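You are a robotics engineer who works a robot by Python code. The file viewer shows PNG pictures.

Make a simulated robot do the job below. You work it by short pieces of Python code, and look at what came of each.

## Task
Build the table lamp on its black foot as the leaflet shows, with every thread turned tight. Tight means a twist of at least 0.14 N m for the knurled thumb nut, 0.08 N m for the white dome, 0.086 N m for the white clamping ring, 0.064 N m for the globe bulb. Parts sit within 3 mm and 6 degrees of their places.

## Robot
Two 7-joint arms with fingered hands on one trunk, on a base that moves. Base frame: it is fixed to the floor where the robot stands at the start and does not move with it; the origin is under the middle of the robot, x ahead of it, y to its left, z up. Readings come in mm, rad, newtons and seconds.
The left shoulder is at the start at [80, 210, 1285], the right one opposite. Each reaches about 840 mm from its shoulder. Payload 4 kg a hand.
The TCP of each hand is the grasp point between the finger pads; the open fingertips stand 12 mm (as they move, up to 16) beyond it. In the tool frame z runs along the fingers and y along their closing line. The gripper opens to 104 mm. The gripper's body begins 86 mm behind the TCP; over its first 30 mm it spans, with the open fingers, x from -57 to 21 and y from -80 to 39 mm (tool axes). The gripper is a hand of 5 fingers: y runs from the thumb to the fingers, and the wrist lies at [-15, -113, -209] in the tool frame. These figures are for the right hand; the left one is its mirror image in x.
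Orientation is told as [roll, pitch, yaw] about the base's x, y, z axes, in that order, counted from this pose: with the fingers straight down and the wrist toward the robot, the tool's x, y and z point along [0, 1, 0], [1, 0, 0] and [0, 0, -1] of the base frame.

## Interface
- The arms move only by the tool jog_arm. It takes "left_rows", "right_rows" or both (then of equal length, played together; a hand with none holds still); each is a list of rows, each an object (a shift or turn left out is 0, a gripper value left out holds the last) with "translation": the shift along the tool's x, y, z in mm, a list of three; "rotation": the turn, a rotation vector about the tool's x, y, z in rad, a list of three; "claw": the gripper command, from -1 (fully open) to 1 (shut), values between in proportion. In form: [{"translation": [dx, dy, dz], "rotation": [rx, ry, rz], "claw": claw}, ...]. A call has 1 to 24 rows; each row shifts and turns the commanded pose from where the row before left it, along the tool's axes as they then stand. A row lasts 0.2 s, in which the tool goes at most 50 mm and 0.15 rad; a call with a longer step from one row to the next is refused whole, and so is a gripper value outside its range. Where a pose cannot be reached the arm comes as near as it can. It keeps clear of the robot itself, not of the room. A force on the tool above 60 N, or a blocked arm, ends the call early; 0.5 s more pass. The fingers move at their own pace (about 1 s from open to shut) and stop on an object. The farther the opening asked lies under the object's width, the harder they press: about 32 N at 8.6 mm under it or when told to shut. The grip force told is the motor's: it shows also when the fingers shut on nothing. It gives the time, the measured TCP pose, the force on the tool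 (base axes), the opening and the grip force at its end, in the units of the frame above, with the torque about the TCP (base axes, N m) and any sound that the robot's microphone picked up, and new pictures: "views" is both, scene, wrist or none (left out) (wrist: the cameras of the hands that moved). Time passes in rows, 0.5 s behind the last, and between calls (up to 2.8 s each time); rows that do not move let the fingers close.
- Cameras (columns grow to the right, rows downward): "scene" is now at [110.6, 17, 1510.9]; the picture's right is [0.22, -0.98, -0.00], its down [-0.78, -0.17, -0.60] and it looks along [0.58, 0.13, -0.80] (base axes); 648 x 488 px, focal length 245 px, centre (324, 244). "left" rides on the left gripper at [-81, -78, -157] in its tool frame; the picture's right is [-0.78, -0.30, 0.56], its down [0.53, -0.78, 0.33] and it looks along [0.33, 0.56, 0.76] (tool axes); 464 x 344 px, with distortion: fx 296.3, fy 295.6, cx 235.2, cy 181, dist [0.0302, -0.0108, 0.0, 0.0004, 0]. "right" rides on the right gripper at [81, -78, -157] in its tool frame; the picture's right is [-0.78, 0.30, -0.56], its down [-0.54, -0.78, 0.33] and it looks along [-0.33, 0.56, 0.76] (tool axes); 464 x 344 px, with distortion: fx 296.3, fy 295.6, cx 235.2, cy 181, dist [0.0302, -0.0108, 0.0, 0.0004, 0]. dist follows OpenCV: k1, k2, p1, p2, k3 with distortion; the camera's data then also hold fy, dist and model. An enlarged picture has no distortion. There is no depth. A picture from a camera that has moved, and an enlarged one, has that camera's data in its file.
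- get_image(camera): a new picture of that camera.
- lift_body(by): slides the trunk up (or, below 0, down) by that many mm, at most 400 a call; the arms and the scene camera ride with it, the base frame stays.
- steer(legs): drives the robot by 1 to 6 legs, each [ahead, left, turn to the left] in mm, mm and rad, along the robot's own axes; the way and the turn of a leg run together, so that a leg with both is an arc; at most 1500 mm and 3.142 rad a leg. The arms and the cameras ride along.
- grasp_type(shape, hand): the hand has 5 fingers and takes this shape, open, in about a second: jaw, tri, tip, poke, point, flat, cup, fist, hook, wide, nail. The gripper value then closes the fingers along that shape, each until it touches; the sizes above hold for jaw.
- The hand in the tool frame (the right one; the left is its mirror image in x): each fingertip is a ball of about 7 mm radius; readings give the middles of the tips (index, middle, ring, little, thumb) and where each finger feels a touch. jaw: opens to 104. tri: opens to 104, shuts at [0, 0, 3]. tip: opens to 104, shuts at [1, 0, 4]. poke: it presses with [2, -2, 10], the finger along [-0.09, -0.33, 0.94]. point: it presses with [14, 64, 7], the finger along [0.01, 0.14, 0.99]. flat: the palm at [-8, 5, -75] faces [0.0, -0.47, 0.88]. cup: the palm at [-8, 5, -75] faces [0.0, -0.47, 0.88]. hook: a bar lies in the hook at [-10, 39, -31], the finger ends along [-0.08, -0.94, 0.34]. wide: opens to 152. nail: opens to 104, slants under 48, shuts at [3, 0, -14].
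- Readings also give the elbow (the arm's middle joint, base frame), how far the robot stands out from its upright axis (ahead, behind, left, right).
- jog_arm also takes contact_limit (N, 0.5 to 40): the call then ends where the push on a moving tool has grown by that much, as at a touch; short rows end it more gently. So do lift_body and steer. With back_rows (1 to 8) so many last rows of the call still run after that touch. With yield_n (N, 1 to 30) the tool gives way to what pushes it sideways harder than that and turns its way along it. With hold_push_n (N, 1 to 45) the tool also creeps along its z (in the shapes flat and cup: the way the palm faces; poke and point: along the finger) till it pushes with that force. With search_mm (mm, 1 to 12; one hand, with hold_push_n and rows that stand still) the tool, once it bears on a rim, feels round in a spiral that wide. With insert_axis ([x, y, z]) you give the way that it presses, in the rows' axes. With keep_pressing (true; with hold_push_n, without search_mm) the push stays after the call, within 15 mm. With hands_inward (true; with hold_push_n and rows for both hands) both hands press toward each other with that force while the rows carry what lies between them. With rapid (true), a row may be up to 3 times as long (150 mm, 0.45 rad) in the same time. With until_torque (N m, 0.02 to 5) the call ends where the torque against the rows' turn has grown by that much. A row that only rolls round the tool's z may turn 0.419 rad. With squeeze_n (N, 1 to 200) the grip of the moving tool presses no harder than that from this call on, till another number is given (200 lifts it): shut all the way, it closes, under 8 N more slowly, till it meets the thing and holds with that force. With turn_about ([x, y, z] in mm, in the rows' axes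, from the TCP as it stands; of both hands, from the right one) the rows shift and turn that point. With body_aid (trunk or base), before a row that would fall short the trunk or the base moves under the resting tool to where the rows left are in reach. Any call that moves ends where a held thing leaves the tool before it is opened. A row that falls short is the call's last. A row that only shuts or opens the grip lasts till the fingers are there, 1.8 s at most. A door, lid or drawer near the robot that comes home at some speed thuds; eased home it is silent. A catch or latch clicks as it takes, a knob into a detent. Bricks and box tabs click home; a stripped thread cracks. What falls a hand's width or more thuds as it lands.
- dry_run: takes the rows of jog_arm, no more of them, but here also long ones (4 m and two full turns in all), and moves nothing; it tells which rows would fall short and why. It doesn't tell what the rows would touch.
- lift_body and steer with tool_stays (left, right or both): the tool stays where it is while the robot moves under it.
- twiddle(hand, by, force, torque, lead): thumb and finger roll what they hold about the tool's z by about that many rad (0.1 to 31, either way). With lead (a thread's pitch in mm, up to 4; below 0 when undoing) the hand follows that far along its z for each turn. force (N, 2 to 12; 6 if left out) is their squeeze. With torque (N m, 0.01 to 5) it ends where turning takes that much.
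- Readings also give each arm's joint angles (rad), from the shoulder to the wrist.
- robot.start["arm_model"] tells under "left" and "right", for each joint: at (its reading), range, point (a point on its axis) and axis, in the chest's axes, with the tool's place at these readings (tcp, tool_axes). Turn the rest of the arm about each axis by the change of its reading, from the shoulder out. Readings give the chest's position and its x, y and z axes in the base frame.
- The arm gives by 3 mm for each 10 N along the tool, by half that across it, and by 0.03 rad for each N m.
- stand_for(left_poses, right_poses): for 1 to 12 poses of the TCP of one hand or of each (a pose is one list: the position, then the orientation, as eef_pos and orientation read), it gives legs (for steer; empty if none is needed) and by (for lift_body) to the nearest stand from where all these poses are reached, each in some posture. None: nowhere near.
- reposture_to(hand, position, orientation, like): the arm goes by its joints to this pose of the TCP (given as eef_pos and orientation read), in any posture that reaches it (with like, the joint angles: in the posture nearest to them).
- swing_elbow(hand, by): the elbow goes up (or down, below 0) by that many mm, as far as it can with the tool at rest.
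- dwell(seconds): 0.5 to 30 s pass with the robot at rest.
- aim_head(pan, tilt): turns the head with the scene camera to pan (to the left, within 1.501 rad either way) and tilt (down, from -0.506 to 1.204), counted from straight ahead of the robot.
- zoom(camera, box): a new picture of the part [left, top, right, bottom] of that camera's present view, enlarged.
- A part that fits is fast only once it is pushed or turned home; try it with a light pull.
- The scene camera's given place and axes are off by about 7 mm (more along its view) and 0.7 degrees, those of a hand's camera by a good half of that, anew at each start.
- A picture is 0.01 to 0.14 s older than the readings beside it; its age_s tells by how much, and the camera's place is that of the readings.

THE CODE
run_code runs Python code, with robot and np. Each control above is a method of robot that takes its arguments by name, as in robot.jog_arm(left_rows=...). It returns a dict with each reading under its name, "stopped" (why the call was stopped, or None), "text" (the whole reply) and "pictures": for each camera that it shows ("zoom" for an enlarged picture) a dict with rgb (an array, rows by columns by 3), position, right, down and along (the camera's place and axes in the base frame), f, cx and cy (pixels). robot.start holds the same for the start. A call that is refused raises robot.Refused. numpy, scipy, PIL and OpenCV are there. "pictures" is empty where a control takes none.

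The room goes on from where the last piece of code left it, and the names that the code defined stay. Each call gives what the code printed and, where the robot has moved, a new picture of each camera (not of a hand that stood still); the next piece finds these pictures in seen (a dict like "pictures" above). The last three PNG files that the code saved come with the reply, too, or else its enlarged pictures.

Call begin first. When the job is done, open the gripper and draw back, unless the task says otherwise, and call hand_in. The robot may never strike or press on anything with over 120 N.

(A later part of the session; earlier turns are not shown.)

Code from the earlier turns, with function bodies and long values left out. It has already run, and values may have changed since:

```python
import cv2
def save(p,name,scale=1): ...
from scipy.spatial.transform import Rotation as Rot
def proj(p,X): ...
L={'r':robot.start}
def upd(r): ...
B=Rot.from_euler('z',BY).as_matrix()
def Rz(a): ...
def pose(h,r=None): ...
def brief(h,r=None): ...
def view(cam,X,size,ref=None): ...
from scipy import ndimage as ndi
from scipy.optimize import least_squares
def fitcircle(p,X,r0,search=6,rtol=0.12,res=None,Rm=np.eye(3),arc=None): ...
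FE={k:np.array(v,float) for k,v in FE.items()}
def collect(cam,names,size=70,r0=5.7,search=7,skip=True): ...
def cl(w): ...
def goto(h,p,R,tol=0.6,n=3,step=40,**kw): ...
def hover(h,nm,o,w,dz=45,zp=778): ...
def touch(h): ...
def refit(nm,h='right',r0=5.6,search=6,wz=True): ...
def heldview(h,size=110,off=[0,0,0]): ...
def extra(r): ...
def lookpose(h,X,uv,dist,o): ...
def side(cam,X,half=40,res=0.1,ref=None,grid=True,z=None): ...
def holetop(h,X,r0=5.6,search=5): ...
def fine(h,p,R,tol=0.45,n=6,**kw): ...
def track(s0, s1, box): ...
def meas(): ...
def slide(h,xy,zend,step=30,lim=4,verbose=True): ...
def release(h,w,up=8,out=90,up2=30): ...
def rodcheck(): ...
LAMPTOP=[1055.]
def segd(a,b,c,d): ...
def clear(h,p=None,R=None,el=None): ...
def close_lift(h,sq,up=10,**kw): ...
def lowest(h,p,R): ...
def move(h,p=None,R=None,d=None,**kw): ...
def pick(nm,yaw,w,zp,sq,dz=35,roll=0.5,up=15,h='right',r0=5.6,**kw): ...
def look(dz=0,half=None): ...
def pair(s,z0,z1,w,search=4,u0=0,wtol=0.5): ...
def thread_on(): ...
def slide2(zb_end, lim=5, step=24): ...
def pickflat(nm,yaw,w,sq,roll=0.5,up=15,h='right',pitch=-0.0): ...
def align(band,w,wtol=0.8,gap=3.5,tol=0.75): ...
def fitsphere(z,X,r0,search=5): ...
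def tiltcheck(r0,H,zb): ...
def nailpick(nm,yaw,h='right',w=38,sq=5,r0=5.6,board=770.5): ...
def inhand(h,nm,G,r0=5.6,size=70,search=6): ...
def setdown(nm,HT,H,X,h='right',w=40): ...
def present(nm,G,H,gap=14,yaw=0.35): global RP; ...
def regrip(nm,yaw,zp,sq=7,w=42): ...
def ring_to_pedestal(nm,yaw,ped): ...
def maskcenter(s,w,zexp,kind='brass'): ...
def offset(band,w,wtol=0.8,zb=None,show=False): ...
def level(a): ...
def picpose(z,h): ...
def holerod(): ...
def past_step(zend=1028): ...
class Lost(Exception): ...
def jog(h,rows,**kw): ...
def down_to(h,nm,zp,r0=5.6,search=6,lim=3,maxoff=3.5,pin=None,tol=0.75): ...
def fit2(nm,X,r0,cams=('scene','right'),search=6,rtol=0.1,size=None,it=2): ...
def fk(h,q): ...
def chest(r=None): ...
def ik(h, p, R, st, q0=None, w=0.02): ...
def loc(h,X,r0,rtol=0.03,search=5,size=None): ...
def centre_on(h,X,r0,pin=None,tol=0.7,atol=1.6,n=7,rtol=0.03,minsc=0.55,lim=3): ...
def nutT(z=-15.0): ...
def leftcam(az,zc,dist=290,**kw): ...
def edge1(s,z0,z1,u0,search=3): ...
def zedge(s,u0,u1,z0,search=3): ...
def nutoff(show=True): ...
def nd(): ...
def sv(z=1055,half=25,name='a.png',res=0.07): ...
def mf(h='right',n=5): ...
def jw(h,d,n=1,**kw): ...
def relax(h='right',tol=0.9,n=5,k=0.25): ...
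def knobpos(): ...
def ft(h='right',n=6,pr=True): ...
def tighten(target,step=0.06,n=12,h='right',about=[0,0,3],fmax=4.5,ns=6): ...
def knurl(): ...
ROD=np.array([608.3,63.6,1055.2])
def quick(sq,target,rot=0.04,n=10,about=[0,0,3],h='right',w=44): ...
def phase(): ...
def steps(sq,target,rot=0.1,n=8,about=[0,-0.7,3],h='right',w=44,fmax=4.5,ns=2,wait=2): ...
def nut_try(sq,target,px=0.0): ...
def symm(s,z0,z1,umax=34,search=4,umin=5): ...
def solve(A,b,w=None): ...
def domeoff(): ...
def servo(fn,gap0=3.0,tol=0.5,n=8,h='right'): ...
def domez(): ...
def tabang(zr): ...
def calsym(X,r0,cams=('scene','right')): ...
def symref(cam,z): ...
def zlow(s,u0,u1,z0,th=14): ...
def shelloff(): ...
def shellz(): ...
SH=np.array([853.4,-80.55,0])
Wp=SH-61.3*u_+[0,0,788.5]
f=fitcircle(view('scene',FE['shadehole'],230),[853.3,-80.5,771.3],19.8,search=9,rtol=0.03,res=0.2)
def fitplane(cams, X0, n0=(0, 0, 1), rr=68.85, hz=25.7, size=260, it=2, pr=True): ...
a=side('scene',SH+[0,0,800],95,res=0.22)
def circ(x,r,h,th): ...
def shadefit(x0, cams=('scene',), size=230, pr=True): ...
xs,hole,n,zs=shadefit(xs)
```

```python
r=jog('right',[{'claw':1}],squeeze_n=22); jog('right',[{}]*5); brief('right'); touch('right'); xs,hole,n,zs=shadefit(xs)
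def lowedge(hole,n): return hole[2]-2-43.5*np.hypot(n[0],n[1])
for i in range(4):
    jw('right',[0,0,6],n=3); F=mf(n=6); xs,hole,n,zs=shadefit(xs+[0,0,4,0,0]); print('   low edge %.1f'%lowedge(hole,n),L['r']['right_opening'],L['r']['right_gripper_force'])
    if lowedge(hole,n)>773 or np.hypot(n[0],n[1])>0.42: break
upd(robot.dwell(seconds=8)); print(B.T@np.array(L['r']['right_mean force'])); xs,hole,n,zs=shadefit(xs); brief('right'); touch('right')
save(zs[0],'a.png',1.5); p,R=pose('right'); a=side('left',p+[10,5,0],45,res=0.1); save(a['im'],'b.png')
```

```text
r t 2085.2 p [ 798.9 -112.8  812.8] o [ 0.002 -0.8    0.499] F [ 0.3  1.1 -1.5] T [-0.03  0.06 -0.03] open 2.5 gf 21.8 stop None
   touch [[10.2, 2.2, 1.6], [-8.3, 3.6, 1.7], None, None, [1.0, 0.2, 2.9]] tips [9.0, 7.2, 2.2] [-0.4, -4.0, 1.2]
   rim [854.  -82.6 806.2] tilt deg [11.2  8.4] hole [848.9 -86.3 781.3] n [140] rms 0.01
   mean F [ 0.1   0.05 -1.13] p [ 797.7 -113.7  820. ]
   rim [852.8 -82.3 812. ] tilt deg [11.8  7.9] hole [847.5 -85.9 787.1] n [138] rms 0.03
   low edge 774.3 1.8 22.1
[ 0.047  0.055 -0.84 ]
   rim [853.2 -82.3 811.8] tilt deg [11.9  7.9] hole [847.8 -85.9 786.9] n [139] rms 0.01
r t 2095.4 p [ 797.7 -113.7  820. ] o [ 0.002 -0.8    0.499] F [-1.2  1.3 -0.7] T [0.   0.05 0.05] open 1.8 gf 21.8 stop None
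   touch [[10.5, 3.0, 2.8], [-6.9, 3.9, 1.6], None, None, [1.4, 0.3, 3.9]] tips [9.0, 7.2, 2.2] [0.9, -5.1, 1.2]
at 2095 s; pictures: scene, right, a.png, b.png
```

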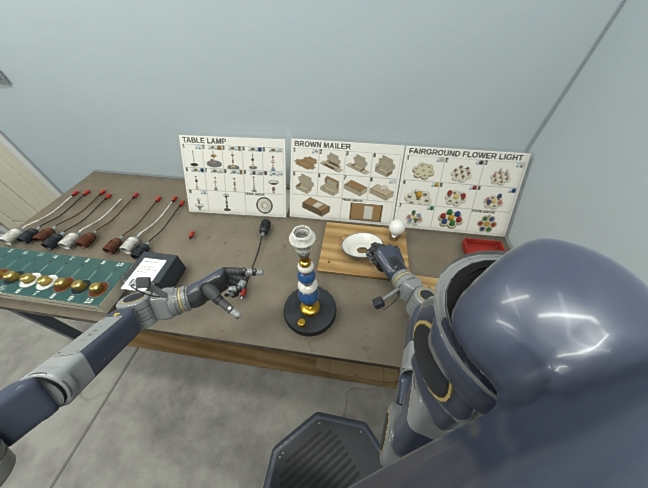

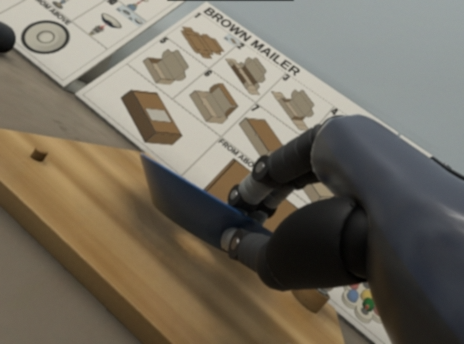

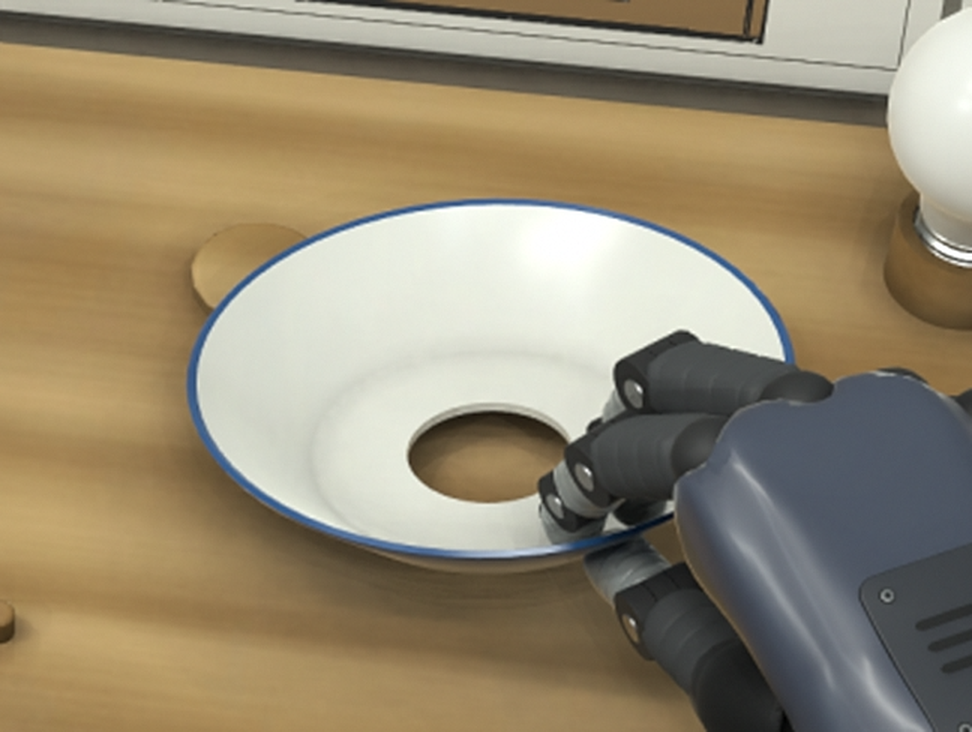

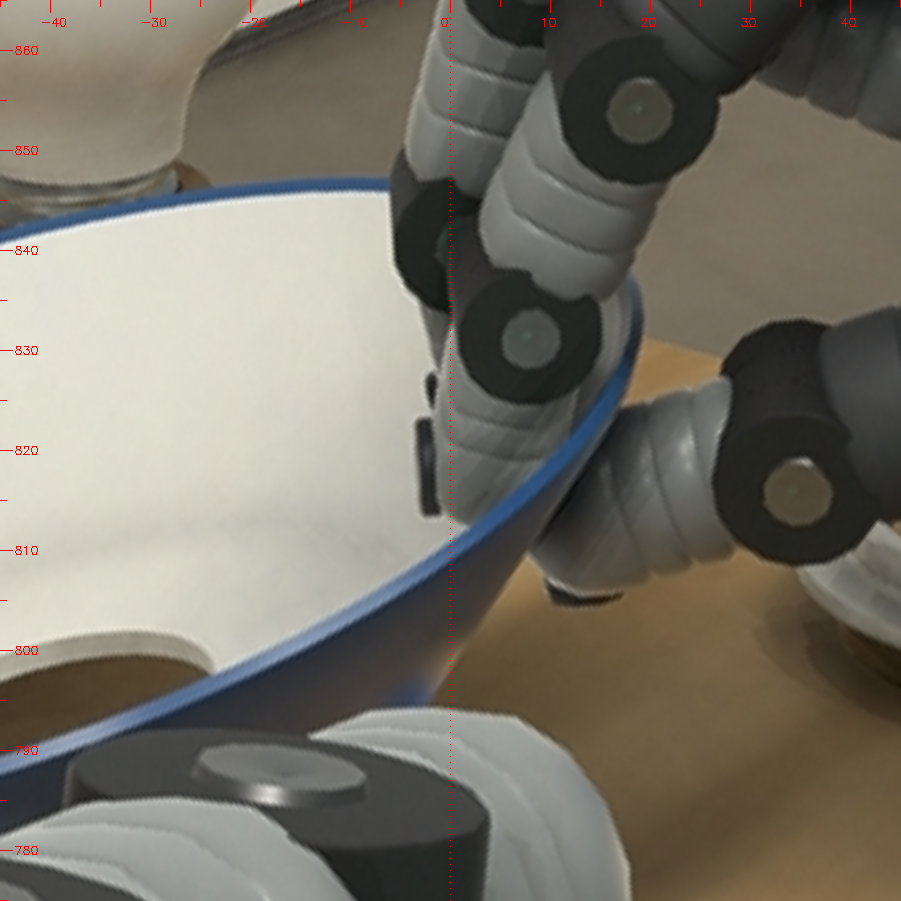

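```python
def sh_store(xs):
    global SHT,SHN
    p,R=pose('right'); n=np.array([xs[3],xs[4],np.sqrt(1-xs[3]**2-xs[4]**2)]); SHT=R.T@(xs[:3]-p); SHN=R.T@n
def sh_pred():
    p,R=pose('right'); n=R@SHN; return np.r_[p+R@SHT,n[:2]]
def sh_level(yaw=None):
    p,R=pose('right'); n=R@SHN; ax=np.cross(n,[0,0,1.]); Q=Rot.from_rotvec(ax/np.linalg.norm(ax)*np.arcsin(np.linalg.norm(ax))).as_matrix(); R1=Q@R
    if yaw is not None: R1=Rz(yaw-np.arctan2(R1[1,2],R1[0,2]))@R1
    return R1
sh_store(xs); jw('right',[0,0,70],n=10)
p,R=pose('right'); R1=sh_level(); c0=p+R@SHT; move('right',p=c0+[0,0,25]-R1@SHT,R=R1,step=8); xs,hole,n,zs=shadefit(sh_pred()); sh_store(xs); touch('right'); clear('right')
c,_=chest()
for yw in (1.2,1.4,1.6):
    R2=sh_level(yw)
    for zt in (1330,1380,1430):
        q,e,P=ik('right',np.array([ROD[0],ROD[1],1150])-R2@SHT,R2,(c[0],c[1],0.744,zt)); print(yw,zt,'err %.1f'%e,q.round(2),'el',P[3].round(0),'wr',P[5].round(0))
```

```text
r t 2098.7 p [ 799.3 -112.6  899. ] o [ 0.043 -1.053  0.465] F [ 0.1 -0.8 -0.5] T [-0.02  0.05  0.01] open 2.5 gf 21.7 stop None
   rim [854.1 -82.5 905. ] tilt deg [ 2.6 -2. ] hole [852.9 -81.6 879.3] n [144] rms 0.02
   touch [[8.7, 3.3, 2.3], [-10.7, 4.3, 2.0], None, None, [1.0, -0.1, 2.7]] tips [8.6, 7.3, 3.1] [0.6, -5.5, 2.7]
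   clr rod: forearm 241 wrist 222 cam 161 palm 217 | elbow [ 304. -168.  936.] wrist [ 598. -240.  904.] q [ 0.52 -0.14  0.46  1.52  1.99 -0.81 -1.93]
1.2 1330 err 0.1 [ 0.46 -0.43  0.47  2.16  1.87 -1.31 -1.44] el [ 228. -196. 1066.] wr [ 518. -225. 1142.]
1.2 1380 err 0.1 [ 0.52 -0.46  0.39  2.01  1.89 -1.35 -1.63] el [ 220. -191. 1120.] wr [ 518. -225. 1142.]
1.2 1430 err 0.1 [ 0.56 -0.45  0.33  1.85  1.9  -1.39 -1.79] el [ 221. -185. 1169.] wr [ 518. -225. 1142.]
1.4 1330 err 0.1 [ 0.08 -0.23  0.86  2.    1.89 -1.52 -1.33] el [ 296. -202. 1041.] wr [ 576. -237. 1142.]
1.4 1380 err 0.1 [ 0.13 -0.28  0.76  1.87  1.91 -1.51 -1.52] el [ 281. -209. 1096.] wr [ 576. -237. 1142.]
1.4 1430 err 0.1 [ 0.17 -0.29  0.68  1.71  1.9  -1.54 -1.69] el [ 277. -208. 1147.] wr [ 576. -237. 1142.]
1.6 1330 err 0.1 [ 0.62  0.07  0.4   1.82  1.8  -1.84 -1.22] el [ 369. -157. 1030.] wr [ 636. -237. 1142.]
1.6 1380 err 0.2 [ 0.46  0.02  0.55  1.7   1.76 -1.86 -1.41] el [ 353. -158. 1080.] wr [ 636. -237. 1142.]
1.6 1430 err 0.2 [ 0.38 -0.01  0.62  1.55  1.73 -1.88 -1.58] el [ 346. -161. 1131.] wr [ 636. -237. 1142.]
at 2099 s; pictures: scene, right, 3664_zoom.png
```

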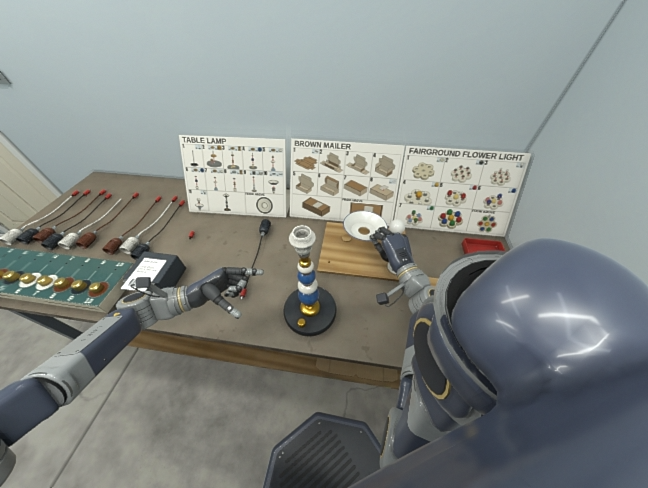

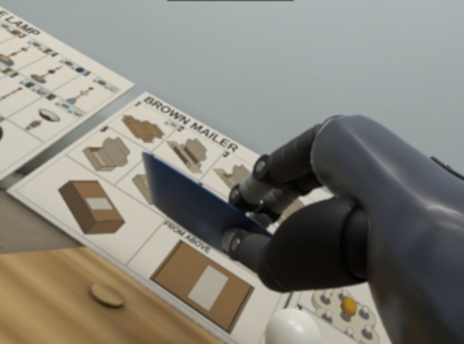

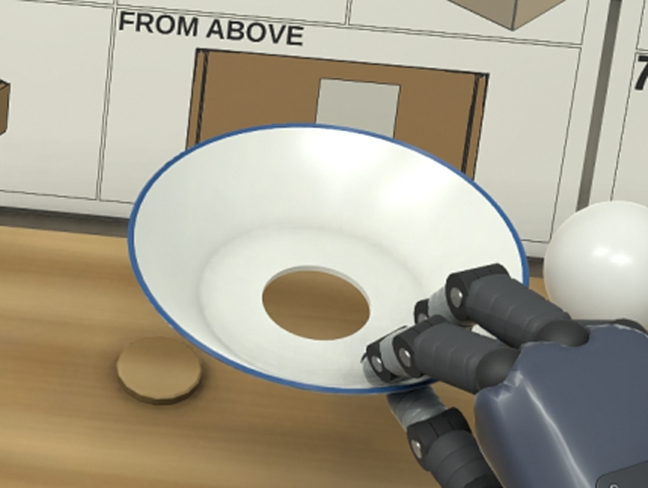

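```python
leftcam(128,1100)
R2=sh_level(0.6); move('right',p=np.array([830,-80,1000])-R2@SHT,R=R2,step=12,quiet=True)
r=upd(robot.lift_body(by=110,tool_stays='both')); extra(r)
xs,hole,n,zs=shadefit(sh_pred()); sh_store(xs)
R2=sh_level(0.9); move('right',p=np.array([780,-30,1170])-R2@SHT,R=R2,step=12,quiet=True); clear('right')
r=upd(robot.lift_body(by=60,tool_stays='both')); extra(r); print(chest()[0])
xs,hole,n,zs=shadefit(sh_pred()); sh_store(xs); touch('right')
R2=sh_level(1.35); move('right',p=np.array([ROD[0],ROD[1],1170])-R2@SHT,R=R2,step=10,quiet=True); clear('right')
xs,hole,n,zs=shadefit(sh_pred()); sh_store(xs); brief('right'); touch('right')
s=side('left',[ROD[0],ROD[1],1125],80,res=0.17); save(s['im'],'a.png'); s=side('right',[ROD[0],ROD[1],1125],80,res=0.17); save(s['im'],'b.png'); print(s['e'],s['p']['position']); save(zs[0],'c.png',1.5)
```

```text
l t 2099.9 p [ 522.2  161.3 1004. ] o [-1.45   0.003  0.136] F [ 0.3  0.7 -0.8] T [0.01 0.03 0.03] open 98.7 gf 0.1 stop None
   clr rod: forearm 313 wrist 252 cam 276 palm 183 | elbow [ 101.  423. 1113.] wrist [ 382.  353. 1015.] q [ 0.68  1.14 -1.9   1.45 -0.1   0.64  2.61]
   rim [827.2 -78.4 997.4] tilt deg [-2.3  3.8] hole [828.2 -80.1 971.8] n [152] rms 0.02
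   clr rod: forearm 250 wrist 240 cam 213 palm 211 | elbow [ 350. -156. 1041.] wrist [ 602. -271. 1160.] q [ 0.53  0.    0.65  1.91  1.63 -1.27 -1.21]
[ 167.041  -62.527 1401.   ]
   rim [ 781.1  -30.3 1170.6] tilt deg [ 1.3 -1.5] hole [ 780.5  -29.6 1144.9] n [144] rms 0.00
   touch [[10.0, 3.5, 2.4], [-8.0, 4.5, 2.5], None, None, [0.4, 0.4, 2.5]] tips [8.6, 6.9, 3.2] [0.4, -4.8, 1.3]
   clr rod: forearm 249 wrist 192 cam 217 palm 136 | elbow [ 256. -189. 1119.] wrist [ 553. -232. 1164.] q [ 0.44 -0.32  0.5   1.93  1.87 -1.49 -1.49]
   rim [ 605.8   62.8 1171.4] tilt deg [ 0.6 -0.1] hole [ 605.6   62.9 1145.7] n [153] rms 0.02
r t 2113.1 p [ 593.4    3.1 1165.2] o [ 0.036 -1.078  1.307] F [-0.6  0.7 -0.5] T [-0.05 -0.03  0.01] open 2.8 gf 21.9 stop None
   touch [[10.0, 3.0, 2.3], [-8.9, 4.3, 1.1], None, None, [1.0, -0.7, 3.2]] tips [8.6, 6.9, 3.2] [0.8, -4.8, 2.9]
[ 0.84  -0.543  0.   ] [ 475.959 -140.666 1168.625]
at 2113 s; pictures: scene, right, left, a.png, b.png, c.png
```

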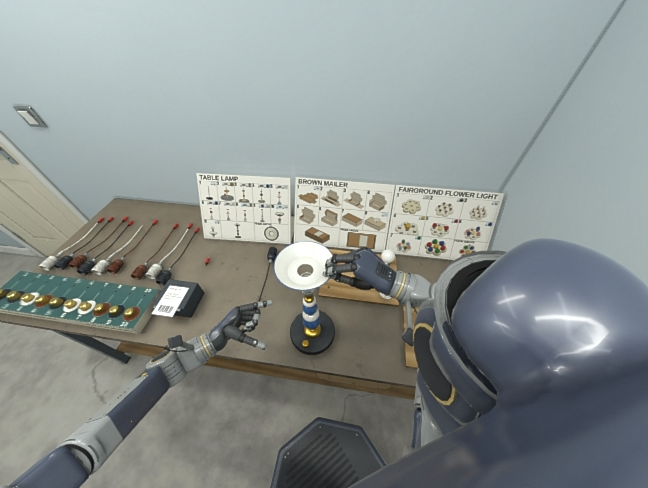

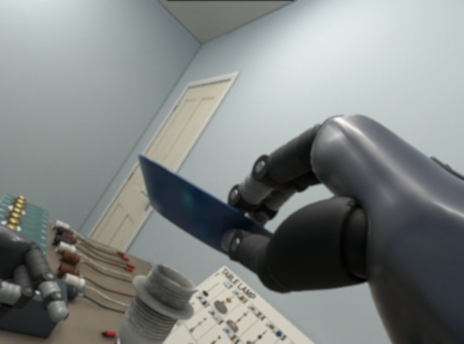

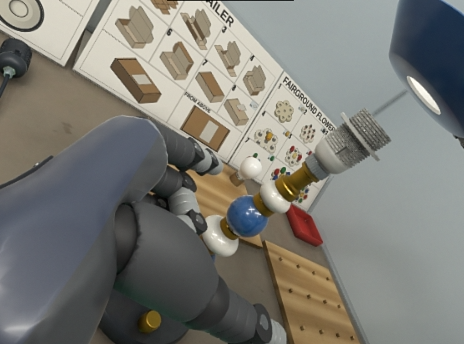

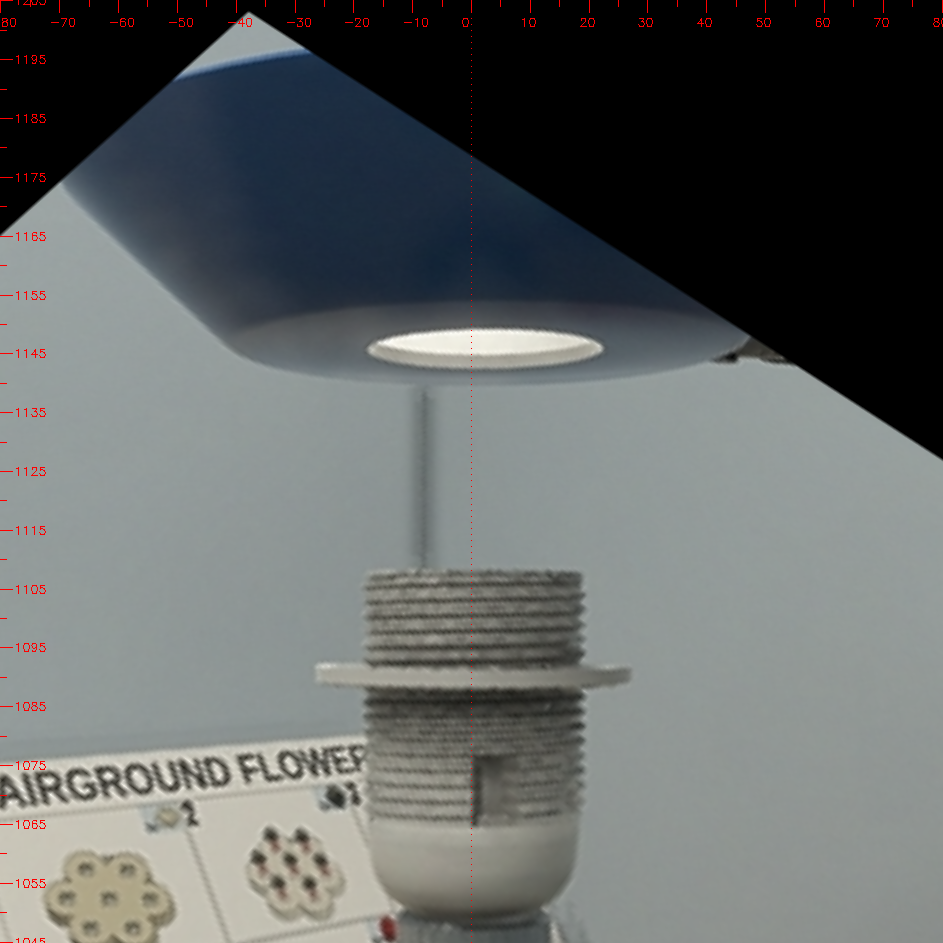

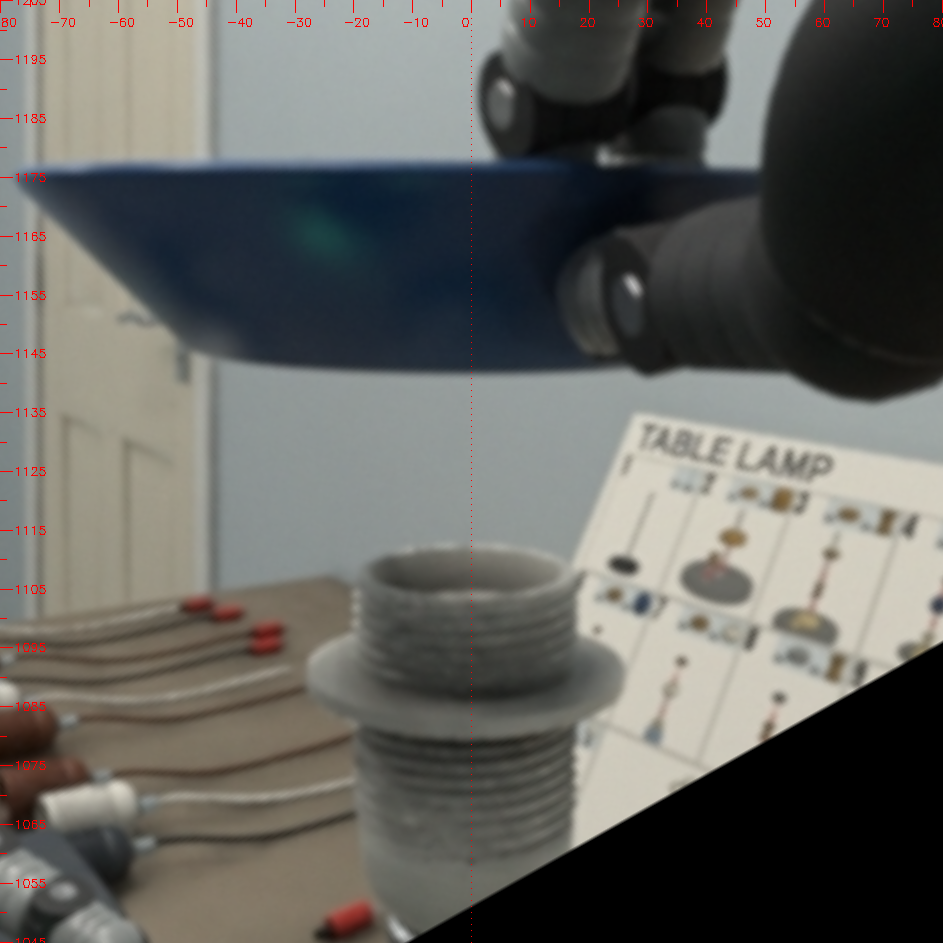

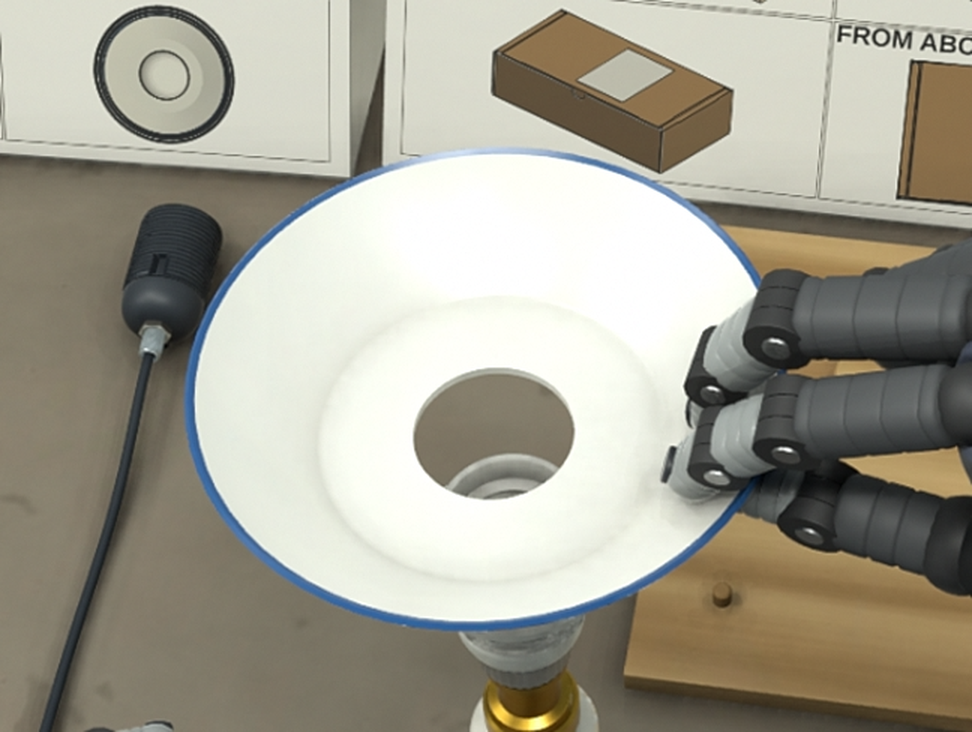

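```python
def shadeoff():
    xs=sh_pred(); zg=xs[2]-26
    s=side('left',[ROD[0],ROD[1],round(max(1108,(zg+1095)/2))],36,res=0.08); n,res=s['n'],s['res']
    ur=pair(s,1089,1091,54.0)[0]; raw=s['raw'].astype(float); zz=s['X'][2]+(n-np.arange(2*n+1))*res
    m=(raw[...,0]>150)&(raw[...,0]>raw[...,2]+2)&(zz[:,None]>max(1109.3,zg-6))&(zz[:,None]<zg+8); lab,k=ndi.label(m); big=lab==(1+np.argmax(ndi.sum(m,lab,range(1,k+1))))
    cols=np.where(big.any(0))[0]; u0,u1=(cols[0]-n)*res,(cols[-1]-n)*res; zb=(zz[big[:,cols[0]:cols[0]+6].any(1)].mean()+zz[big[:,cols[-1]-5:cols[-1]+1].any(1)].mean())/2
    l=(u0+u1)/2-ur
    z=view('scene',[ROD[0],ROD[1],1090],200); f=fitcircle(z,[ROD[0],ROD[1],zb+2.2],19.9,search=6,rtol=0.02,res=0.15); g=fitcircle(z,[ROD[0],ROD[1],1107.8],16.7,search=2.5,rtol=0.01,res=0.12)
    u,c,e=symref('scene',view('scene',[ROD[0],ROD[1],1000],200)); ls=(f['X']-ROD)@e-u
    d,_=solve([s['e'],e],[l,ls]); print('  d',d.round(2),'gap %.1f left %.2f (w %.1f) scene %.2f (sc %.2f sym %.2f)'%(zb-1108.2,l,u1-u0,ls,f['score'],c),'direct',(f['X']-g['X'])[:2].round(2),'%.2f'%g['score'])
    h_=s['im'].shape[0]//2; save(np.hstack([s['im'][:2*h_],np.vstack([cv2.resize(i,(h_,h_)) for i in (f['vis'],g['vis'])])]),'a.png')
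    return d,zb-1108.2
jw('right',[2.0,-0.5,-18],n=6); ok=servo(shadeoff,gap0=4.0,tol=0.5,n=10); print(ok); brief('right'); xs,hole,n,zs=shadefit(sh_pred())
```

```text
d [-0.6   1.03] gap 19.7 left -0.17 (w 39.2) scene -1.15 (sc 0.99 sym 0.82) direct [-1.7  -0.24] 0.34
  d [6.22 1.11] gap 3.5 left -5.57 (w 4.7) scene 0.61 (sc 0.99 sym 0.80) direct [-0.45 -1.96] 0.75
False
r t 2116.1 p [ 597.9    1.8 1130. ] o [ 0.038 -1.08   1.307] F [-0.1 -0.3 -1.4] T [-0.04 -0.   -0.01] open 2.8 gf 22.0 stop None
   rim [ 610.1   61.4 1136.8] tilt deg [ 0.7 -0.1] hole [ 609.8   61.5 1111.1] n [154] rms 0.01
at 2116 s; pictures: scene, right, a.png
```

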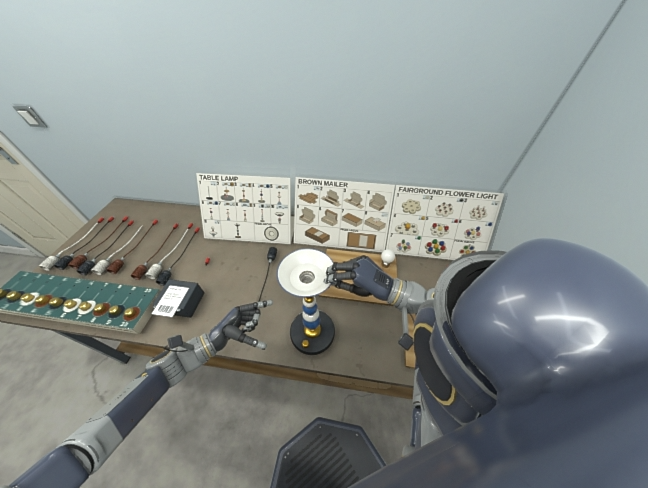

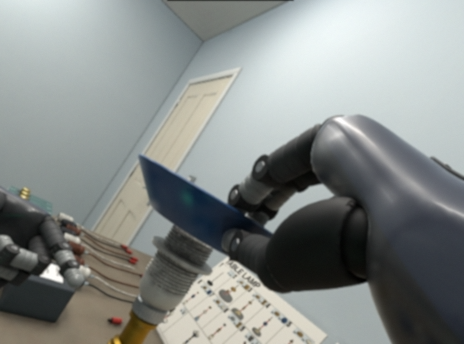

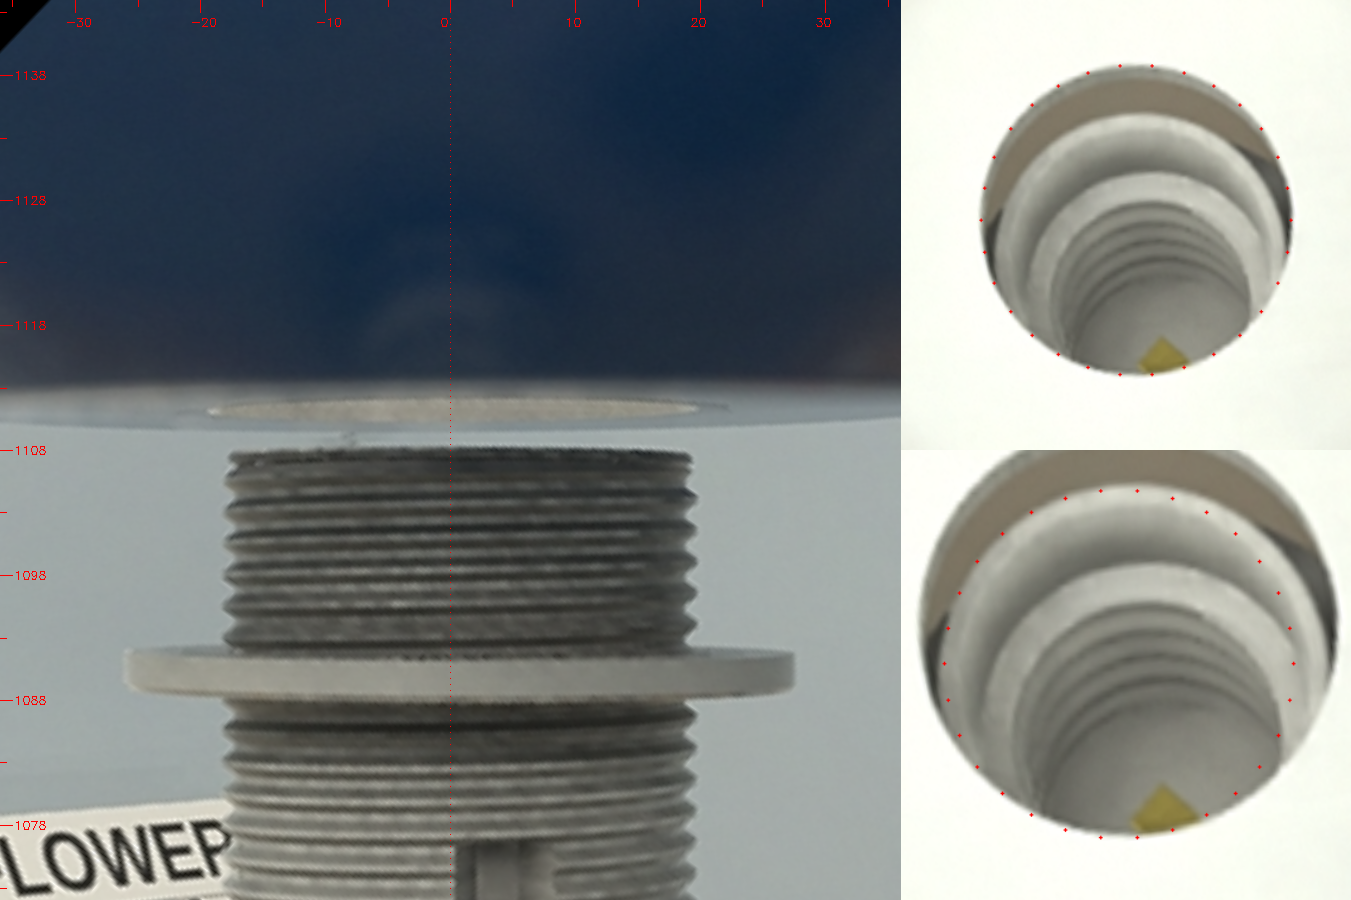

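```python
def shadeoff():
    s=side('left',[ROD[0],ROD[1],1105],33,res=0.08); n,res=s['n'],s['res']
    ur=pair(s,1089,1091,54.0)[0]; raw=cv2.GaussianBlur(s['raw'].astype(np.float32),(0,0),1.5); zz=s['X'][2]+(n-np.arange(2*n+1))*res
    m=(raw[...,0]>120)&(raw[...,0]-raw[...,2]>-1)&(zz[:,None]>1109.0)&(zz[:,None]<1118); lab,k=ndi.label(m); big=lab==(1+np.argmax(ndi.sum(m,lab,range(1,k+1))))
    cols=np.where(big.any(0))[0]; u0,u1=(cols[0]-n)*res,(cols[-1]-n)*res; rr,cc=np.nonzero(big); zb=zz[rr].mean(); l=(cc.mean()-n)*res-ur
    z=view('scene',[ROD[0],ROD[1],1090],200); f=fitcircle(z,[ROD[0],ROD[1],zb+2.2],19.9,search=6,rtol=0.02,res=0.15)
    u,c,e=symref('scene',view('scene',[ROD[0],ROD[1],1000],200)); ls=(f['X']-ROD)@e-u
    d,_=solve([s['e'],e],[l,ls]); print('  d',d.round(2),'gap %.1f left %.2f (w %.1f) scene %.2f (sc %.2f sym %.2f)'%(zb-1108.2,l,u1-u0,ls,f['score'],c))
    h_=s['im'].shape[0]; save(np.hstack([s['im'],cv2.resize(f['vis'],(h_,h_))]),'a.png')
    return (d if u1-u0>34 else d*0+9),zb-1108.2
ok=servo(shadeoff,gap0=3.5,tol=0.5,n=8); print(ok)
if ok:
    for i in range(8):
        jw('right',[0,0,-2.4],n=3); F=mf(n=3); xs,hole,n,zs=shadefit(sh_pred())
        if F[2]>0.6 or np.hypot(*xs[3:])>0.06: break
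    s=side('left',[ROD[0],ROD[1],1100],50,res=0.11); save(s['im'],'b.png'); save(zs[0],'c.png',1.4)
```

```text
d [ 1.87 -0.12] gap 3.1 left -1.40 (w 41.9) scene 0.62 (sc 0.99 sym 0.81)
  d [-0.27  0.06] gap 3.5 left 0.18 (w 41.6) scene -0.13 (sc 0.99 sym 0.80)
True
   mean F [ 0.07  0.24 -0.95] p [ 596.7    0.9 1128.3]
   rim [ 607.8   61.7 1135.6] tilt deg [-0.2 -0.6] hole [ 607.9   62.  1109.9] n [154] rms 0.01
   mean F [-0.29 -0.02 -0.76] p [ 596.8    0.4 1126.5]
   rim [ 607.7   60.1 1133.8] tilt deg [ 0.  -0.4] hole [ 607.7   60.3 1108.1] n [154] rms 0.01
   mean F [ 0.66  1.8  -1.28] p [ 595.2    1.1 1124.2]
   rim [ 608.    61.2 1131. ] tilt deg [-0.5 -0.5] hole [ 608.3   61.4 1105.3] n [153] rms 0.01
   mean F [ 0.04  0.07 -0.82] p [ 595.4    1.2 1122.2]
   rim [ 608.    61.3 1128.6] tilt deg [-0.2 -0.6] hole [ 608.1   61.6 1102.9] n [154] rms 0.01
   mean F [ 0.51  0.11 -0.52] p [ 595.5    0.9 1118.7]
   rim [ 609.4   60.5 1125.9] tilt deg [ 1.4 -1.7] hole [ 608.8   61.3 1100.2] n [153] rms 0.01
   mean F [ 0.36  0.03 -0.59] p [ 593.7    1.2 1116.3]
   rim [ 608.4   61.3 1123.6] tilt deg [ 0.7 -1.8] hole [ 608.1   62.2 1097.9] n [154] rms 0.01
   mean F [ 0.65 -0.45 -0.78] p [ 595.1    2.2 1113.9]
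   rim [ 608.5   61.5 1122.1] tilt deg [ 0.8 -1.7] hole [ 608.2   62.3 1096.4] n [154] rms 0.01
   mean F [-0.19  0.07 -0.96] p [ 596.1    0.3 1110.7]
   rim [ 608.5   60.8 1119. ] tilt deg [ 0.4 -2.3] hole [ 608.4   61.8 1093.3] n [154] rms 0.01
at 2130 s; pictures: scene, right, a.png, b.png, c.png
```

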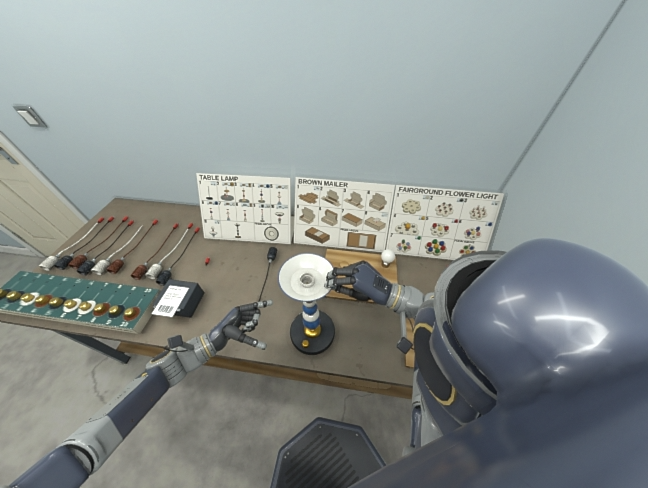

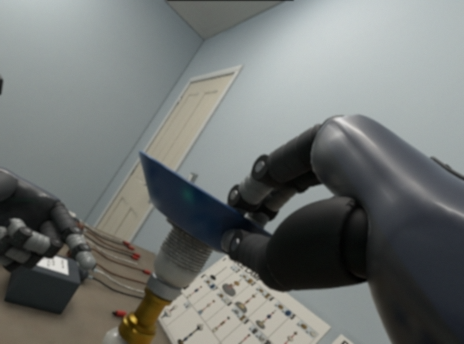

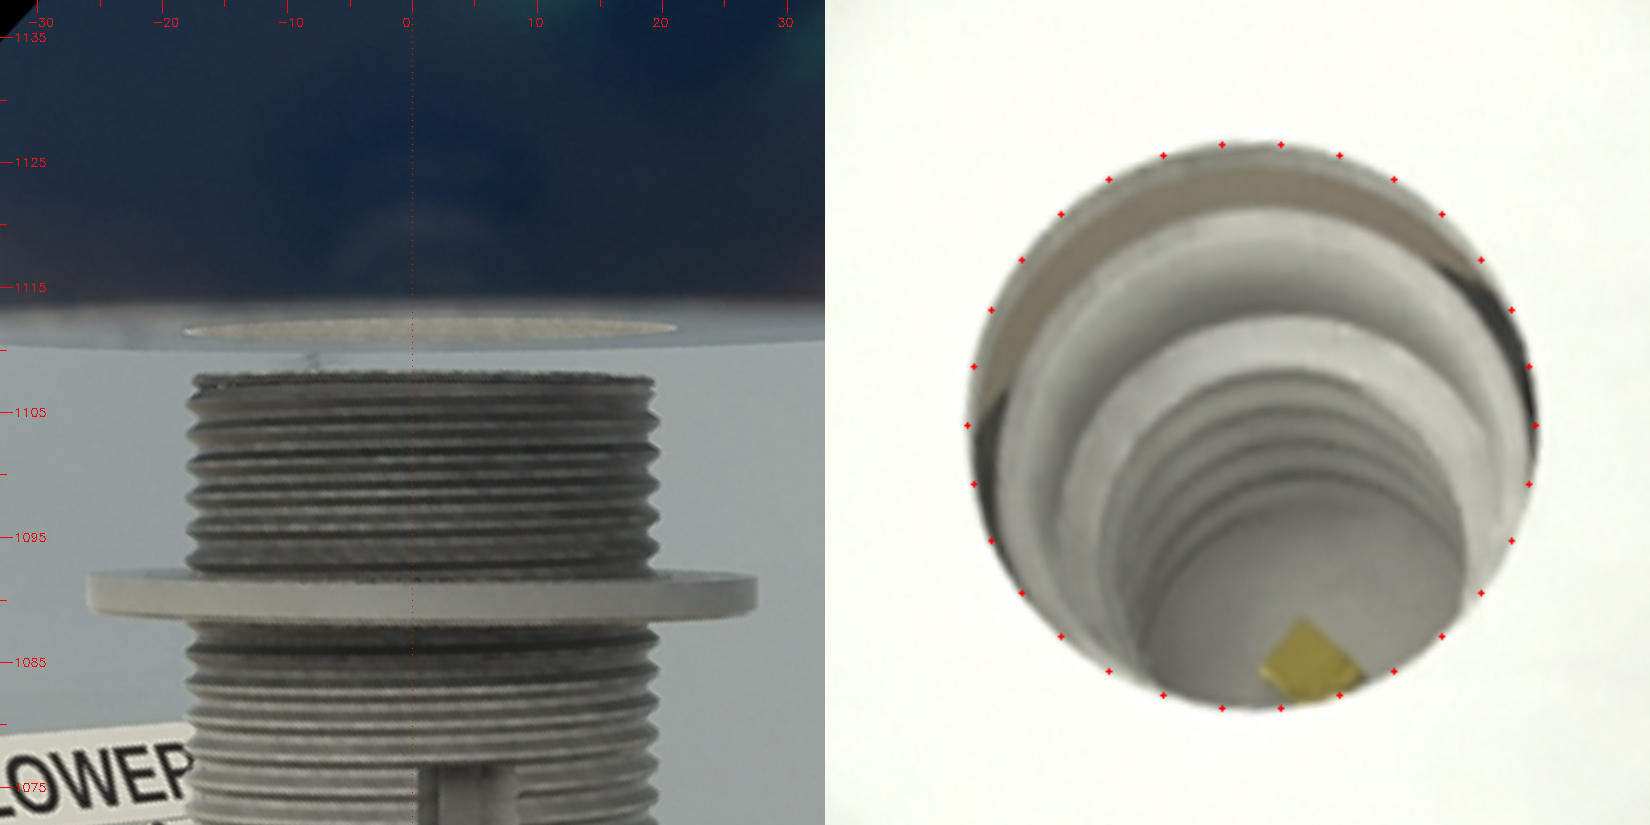

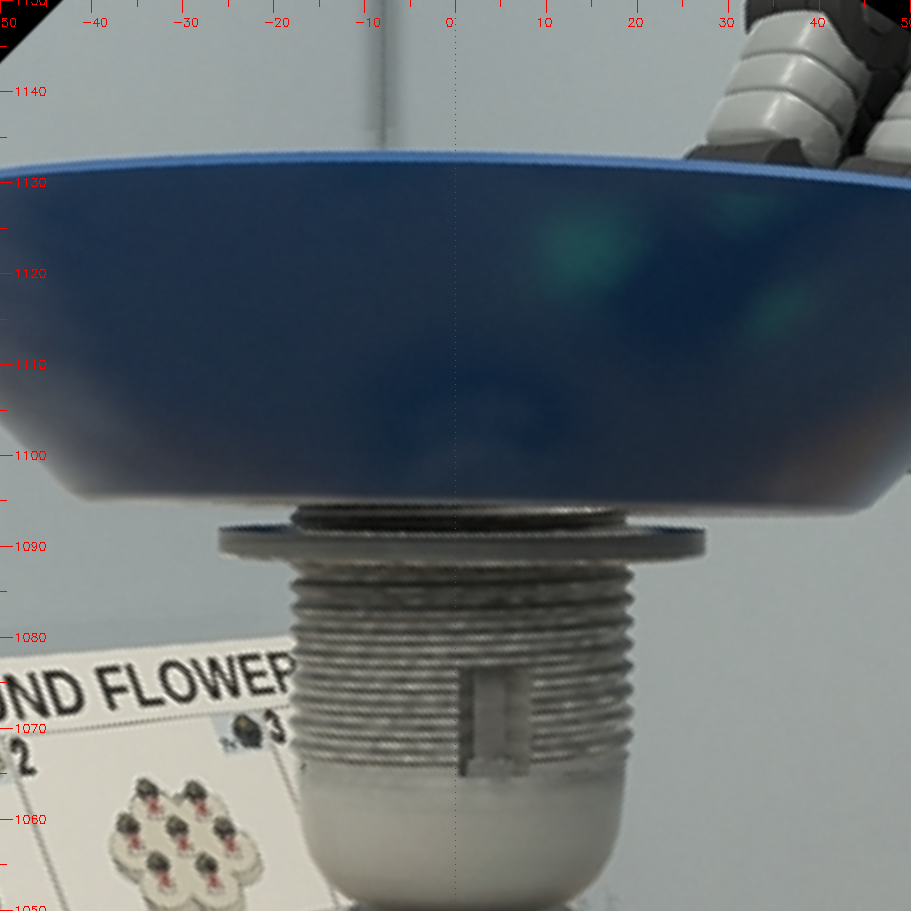

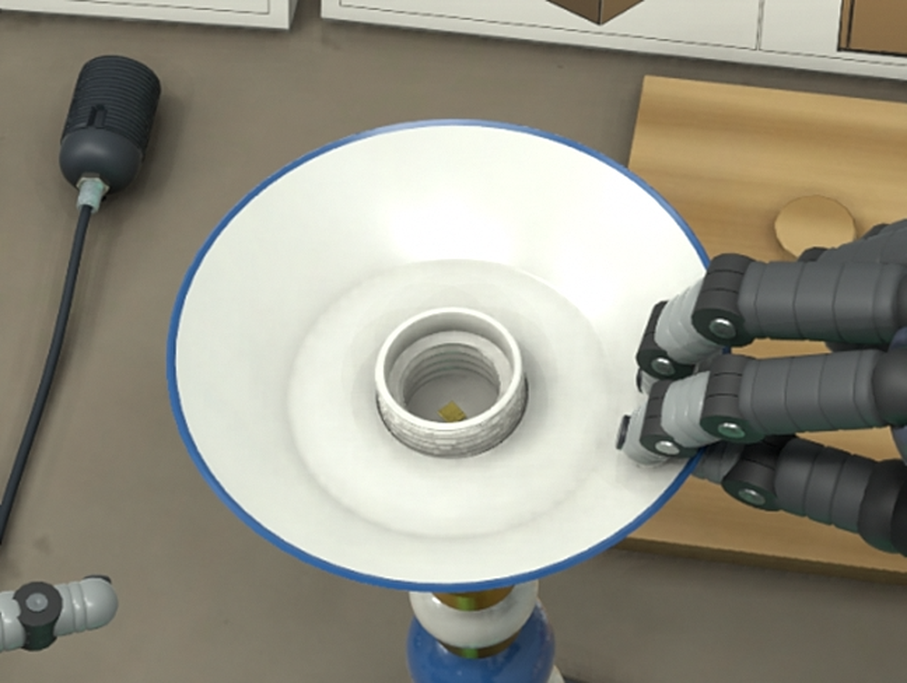

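```python
jw('right',[0,0.2,-1.8],n=3); mf(n=3)
jog('right',[{'claw':cl(24)}],squeeze_n=7); touch('right'); brief('right')
p,R=pose('right'); u_=(p-ROD)*[1,1,0]; u_/=np.linalg.norm(u_)
jw('right',u_*26+[0,0,22],n=8,contact_limit=2); brief('right'); jw('right',u_*40+[0,0,20],n=5)
xs,hole,n,zs=shadefit([608,61.5,1117,0,0]); LAMPTOP[0]=1120
s=side('left',[ROD[0],ROD[1],1100],50,res=0.11); save(s['im'],'b.png'); save(zs[0],'c.png',1.4); knobpos()
```

```text
mean F [ 0.35 -0.16 -0.36] p [ 596.     2.1 1109.5]
   touch None tips [9.0, 20.7, 4.1] [-0.4, -19.8, 2.8]
r t 2133.4 p [ 595.9    2.3 1109.6] o [ 0.035 -1.081  1.304] F [-0.8 -0.6 -0.1] T [0.01 0.02 0.01] open 25.9 gf 0.1 stop None
r t 2135.7 p [ 591.7  -25.1 1131.6] o [ 0.035 -1.08   1.305] F [ 0.5 -0.1  0.3] T [ 0.   -0.02 -0.01] open 26.1 gf 0.0 stop None
   rim [ 608.5   62.3 1117.4] tilt deg [-0.1 -0.1] hole [ 608.5   62.4 1091.7] n [180] rms 0.02
   knob [552.94  74.66 800.  ] r 9.52 sc 0.98
at 2137 s; pictures: scene, right, b.png, c.png
```

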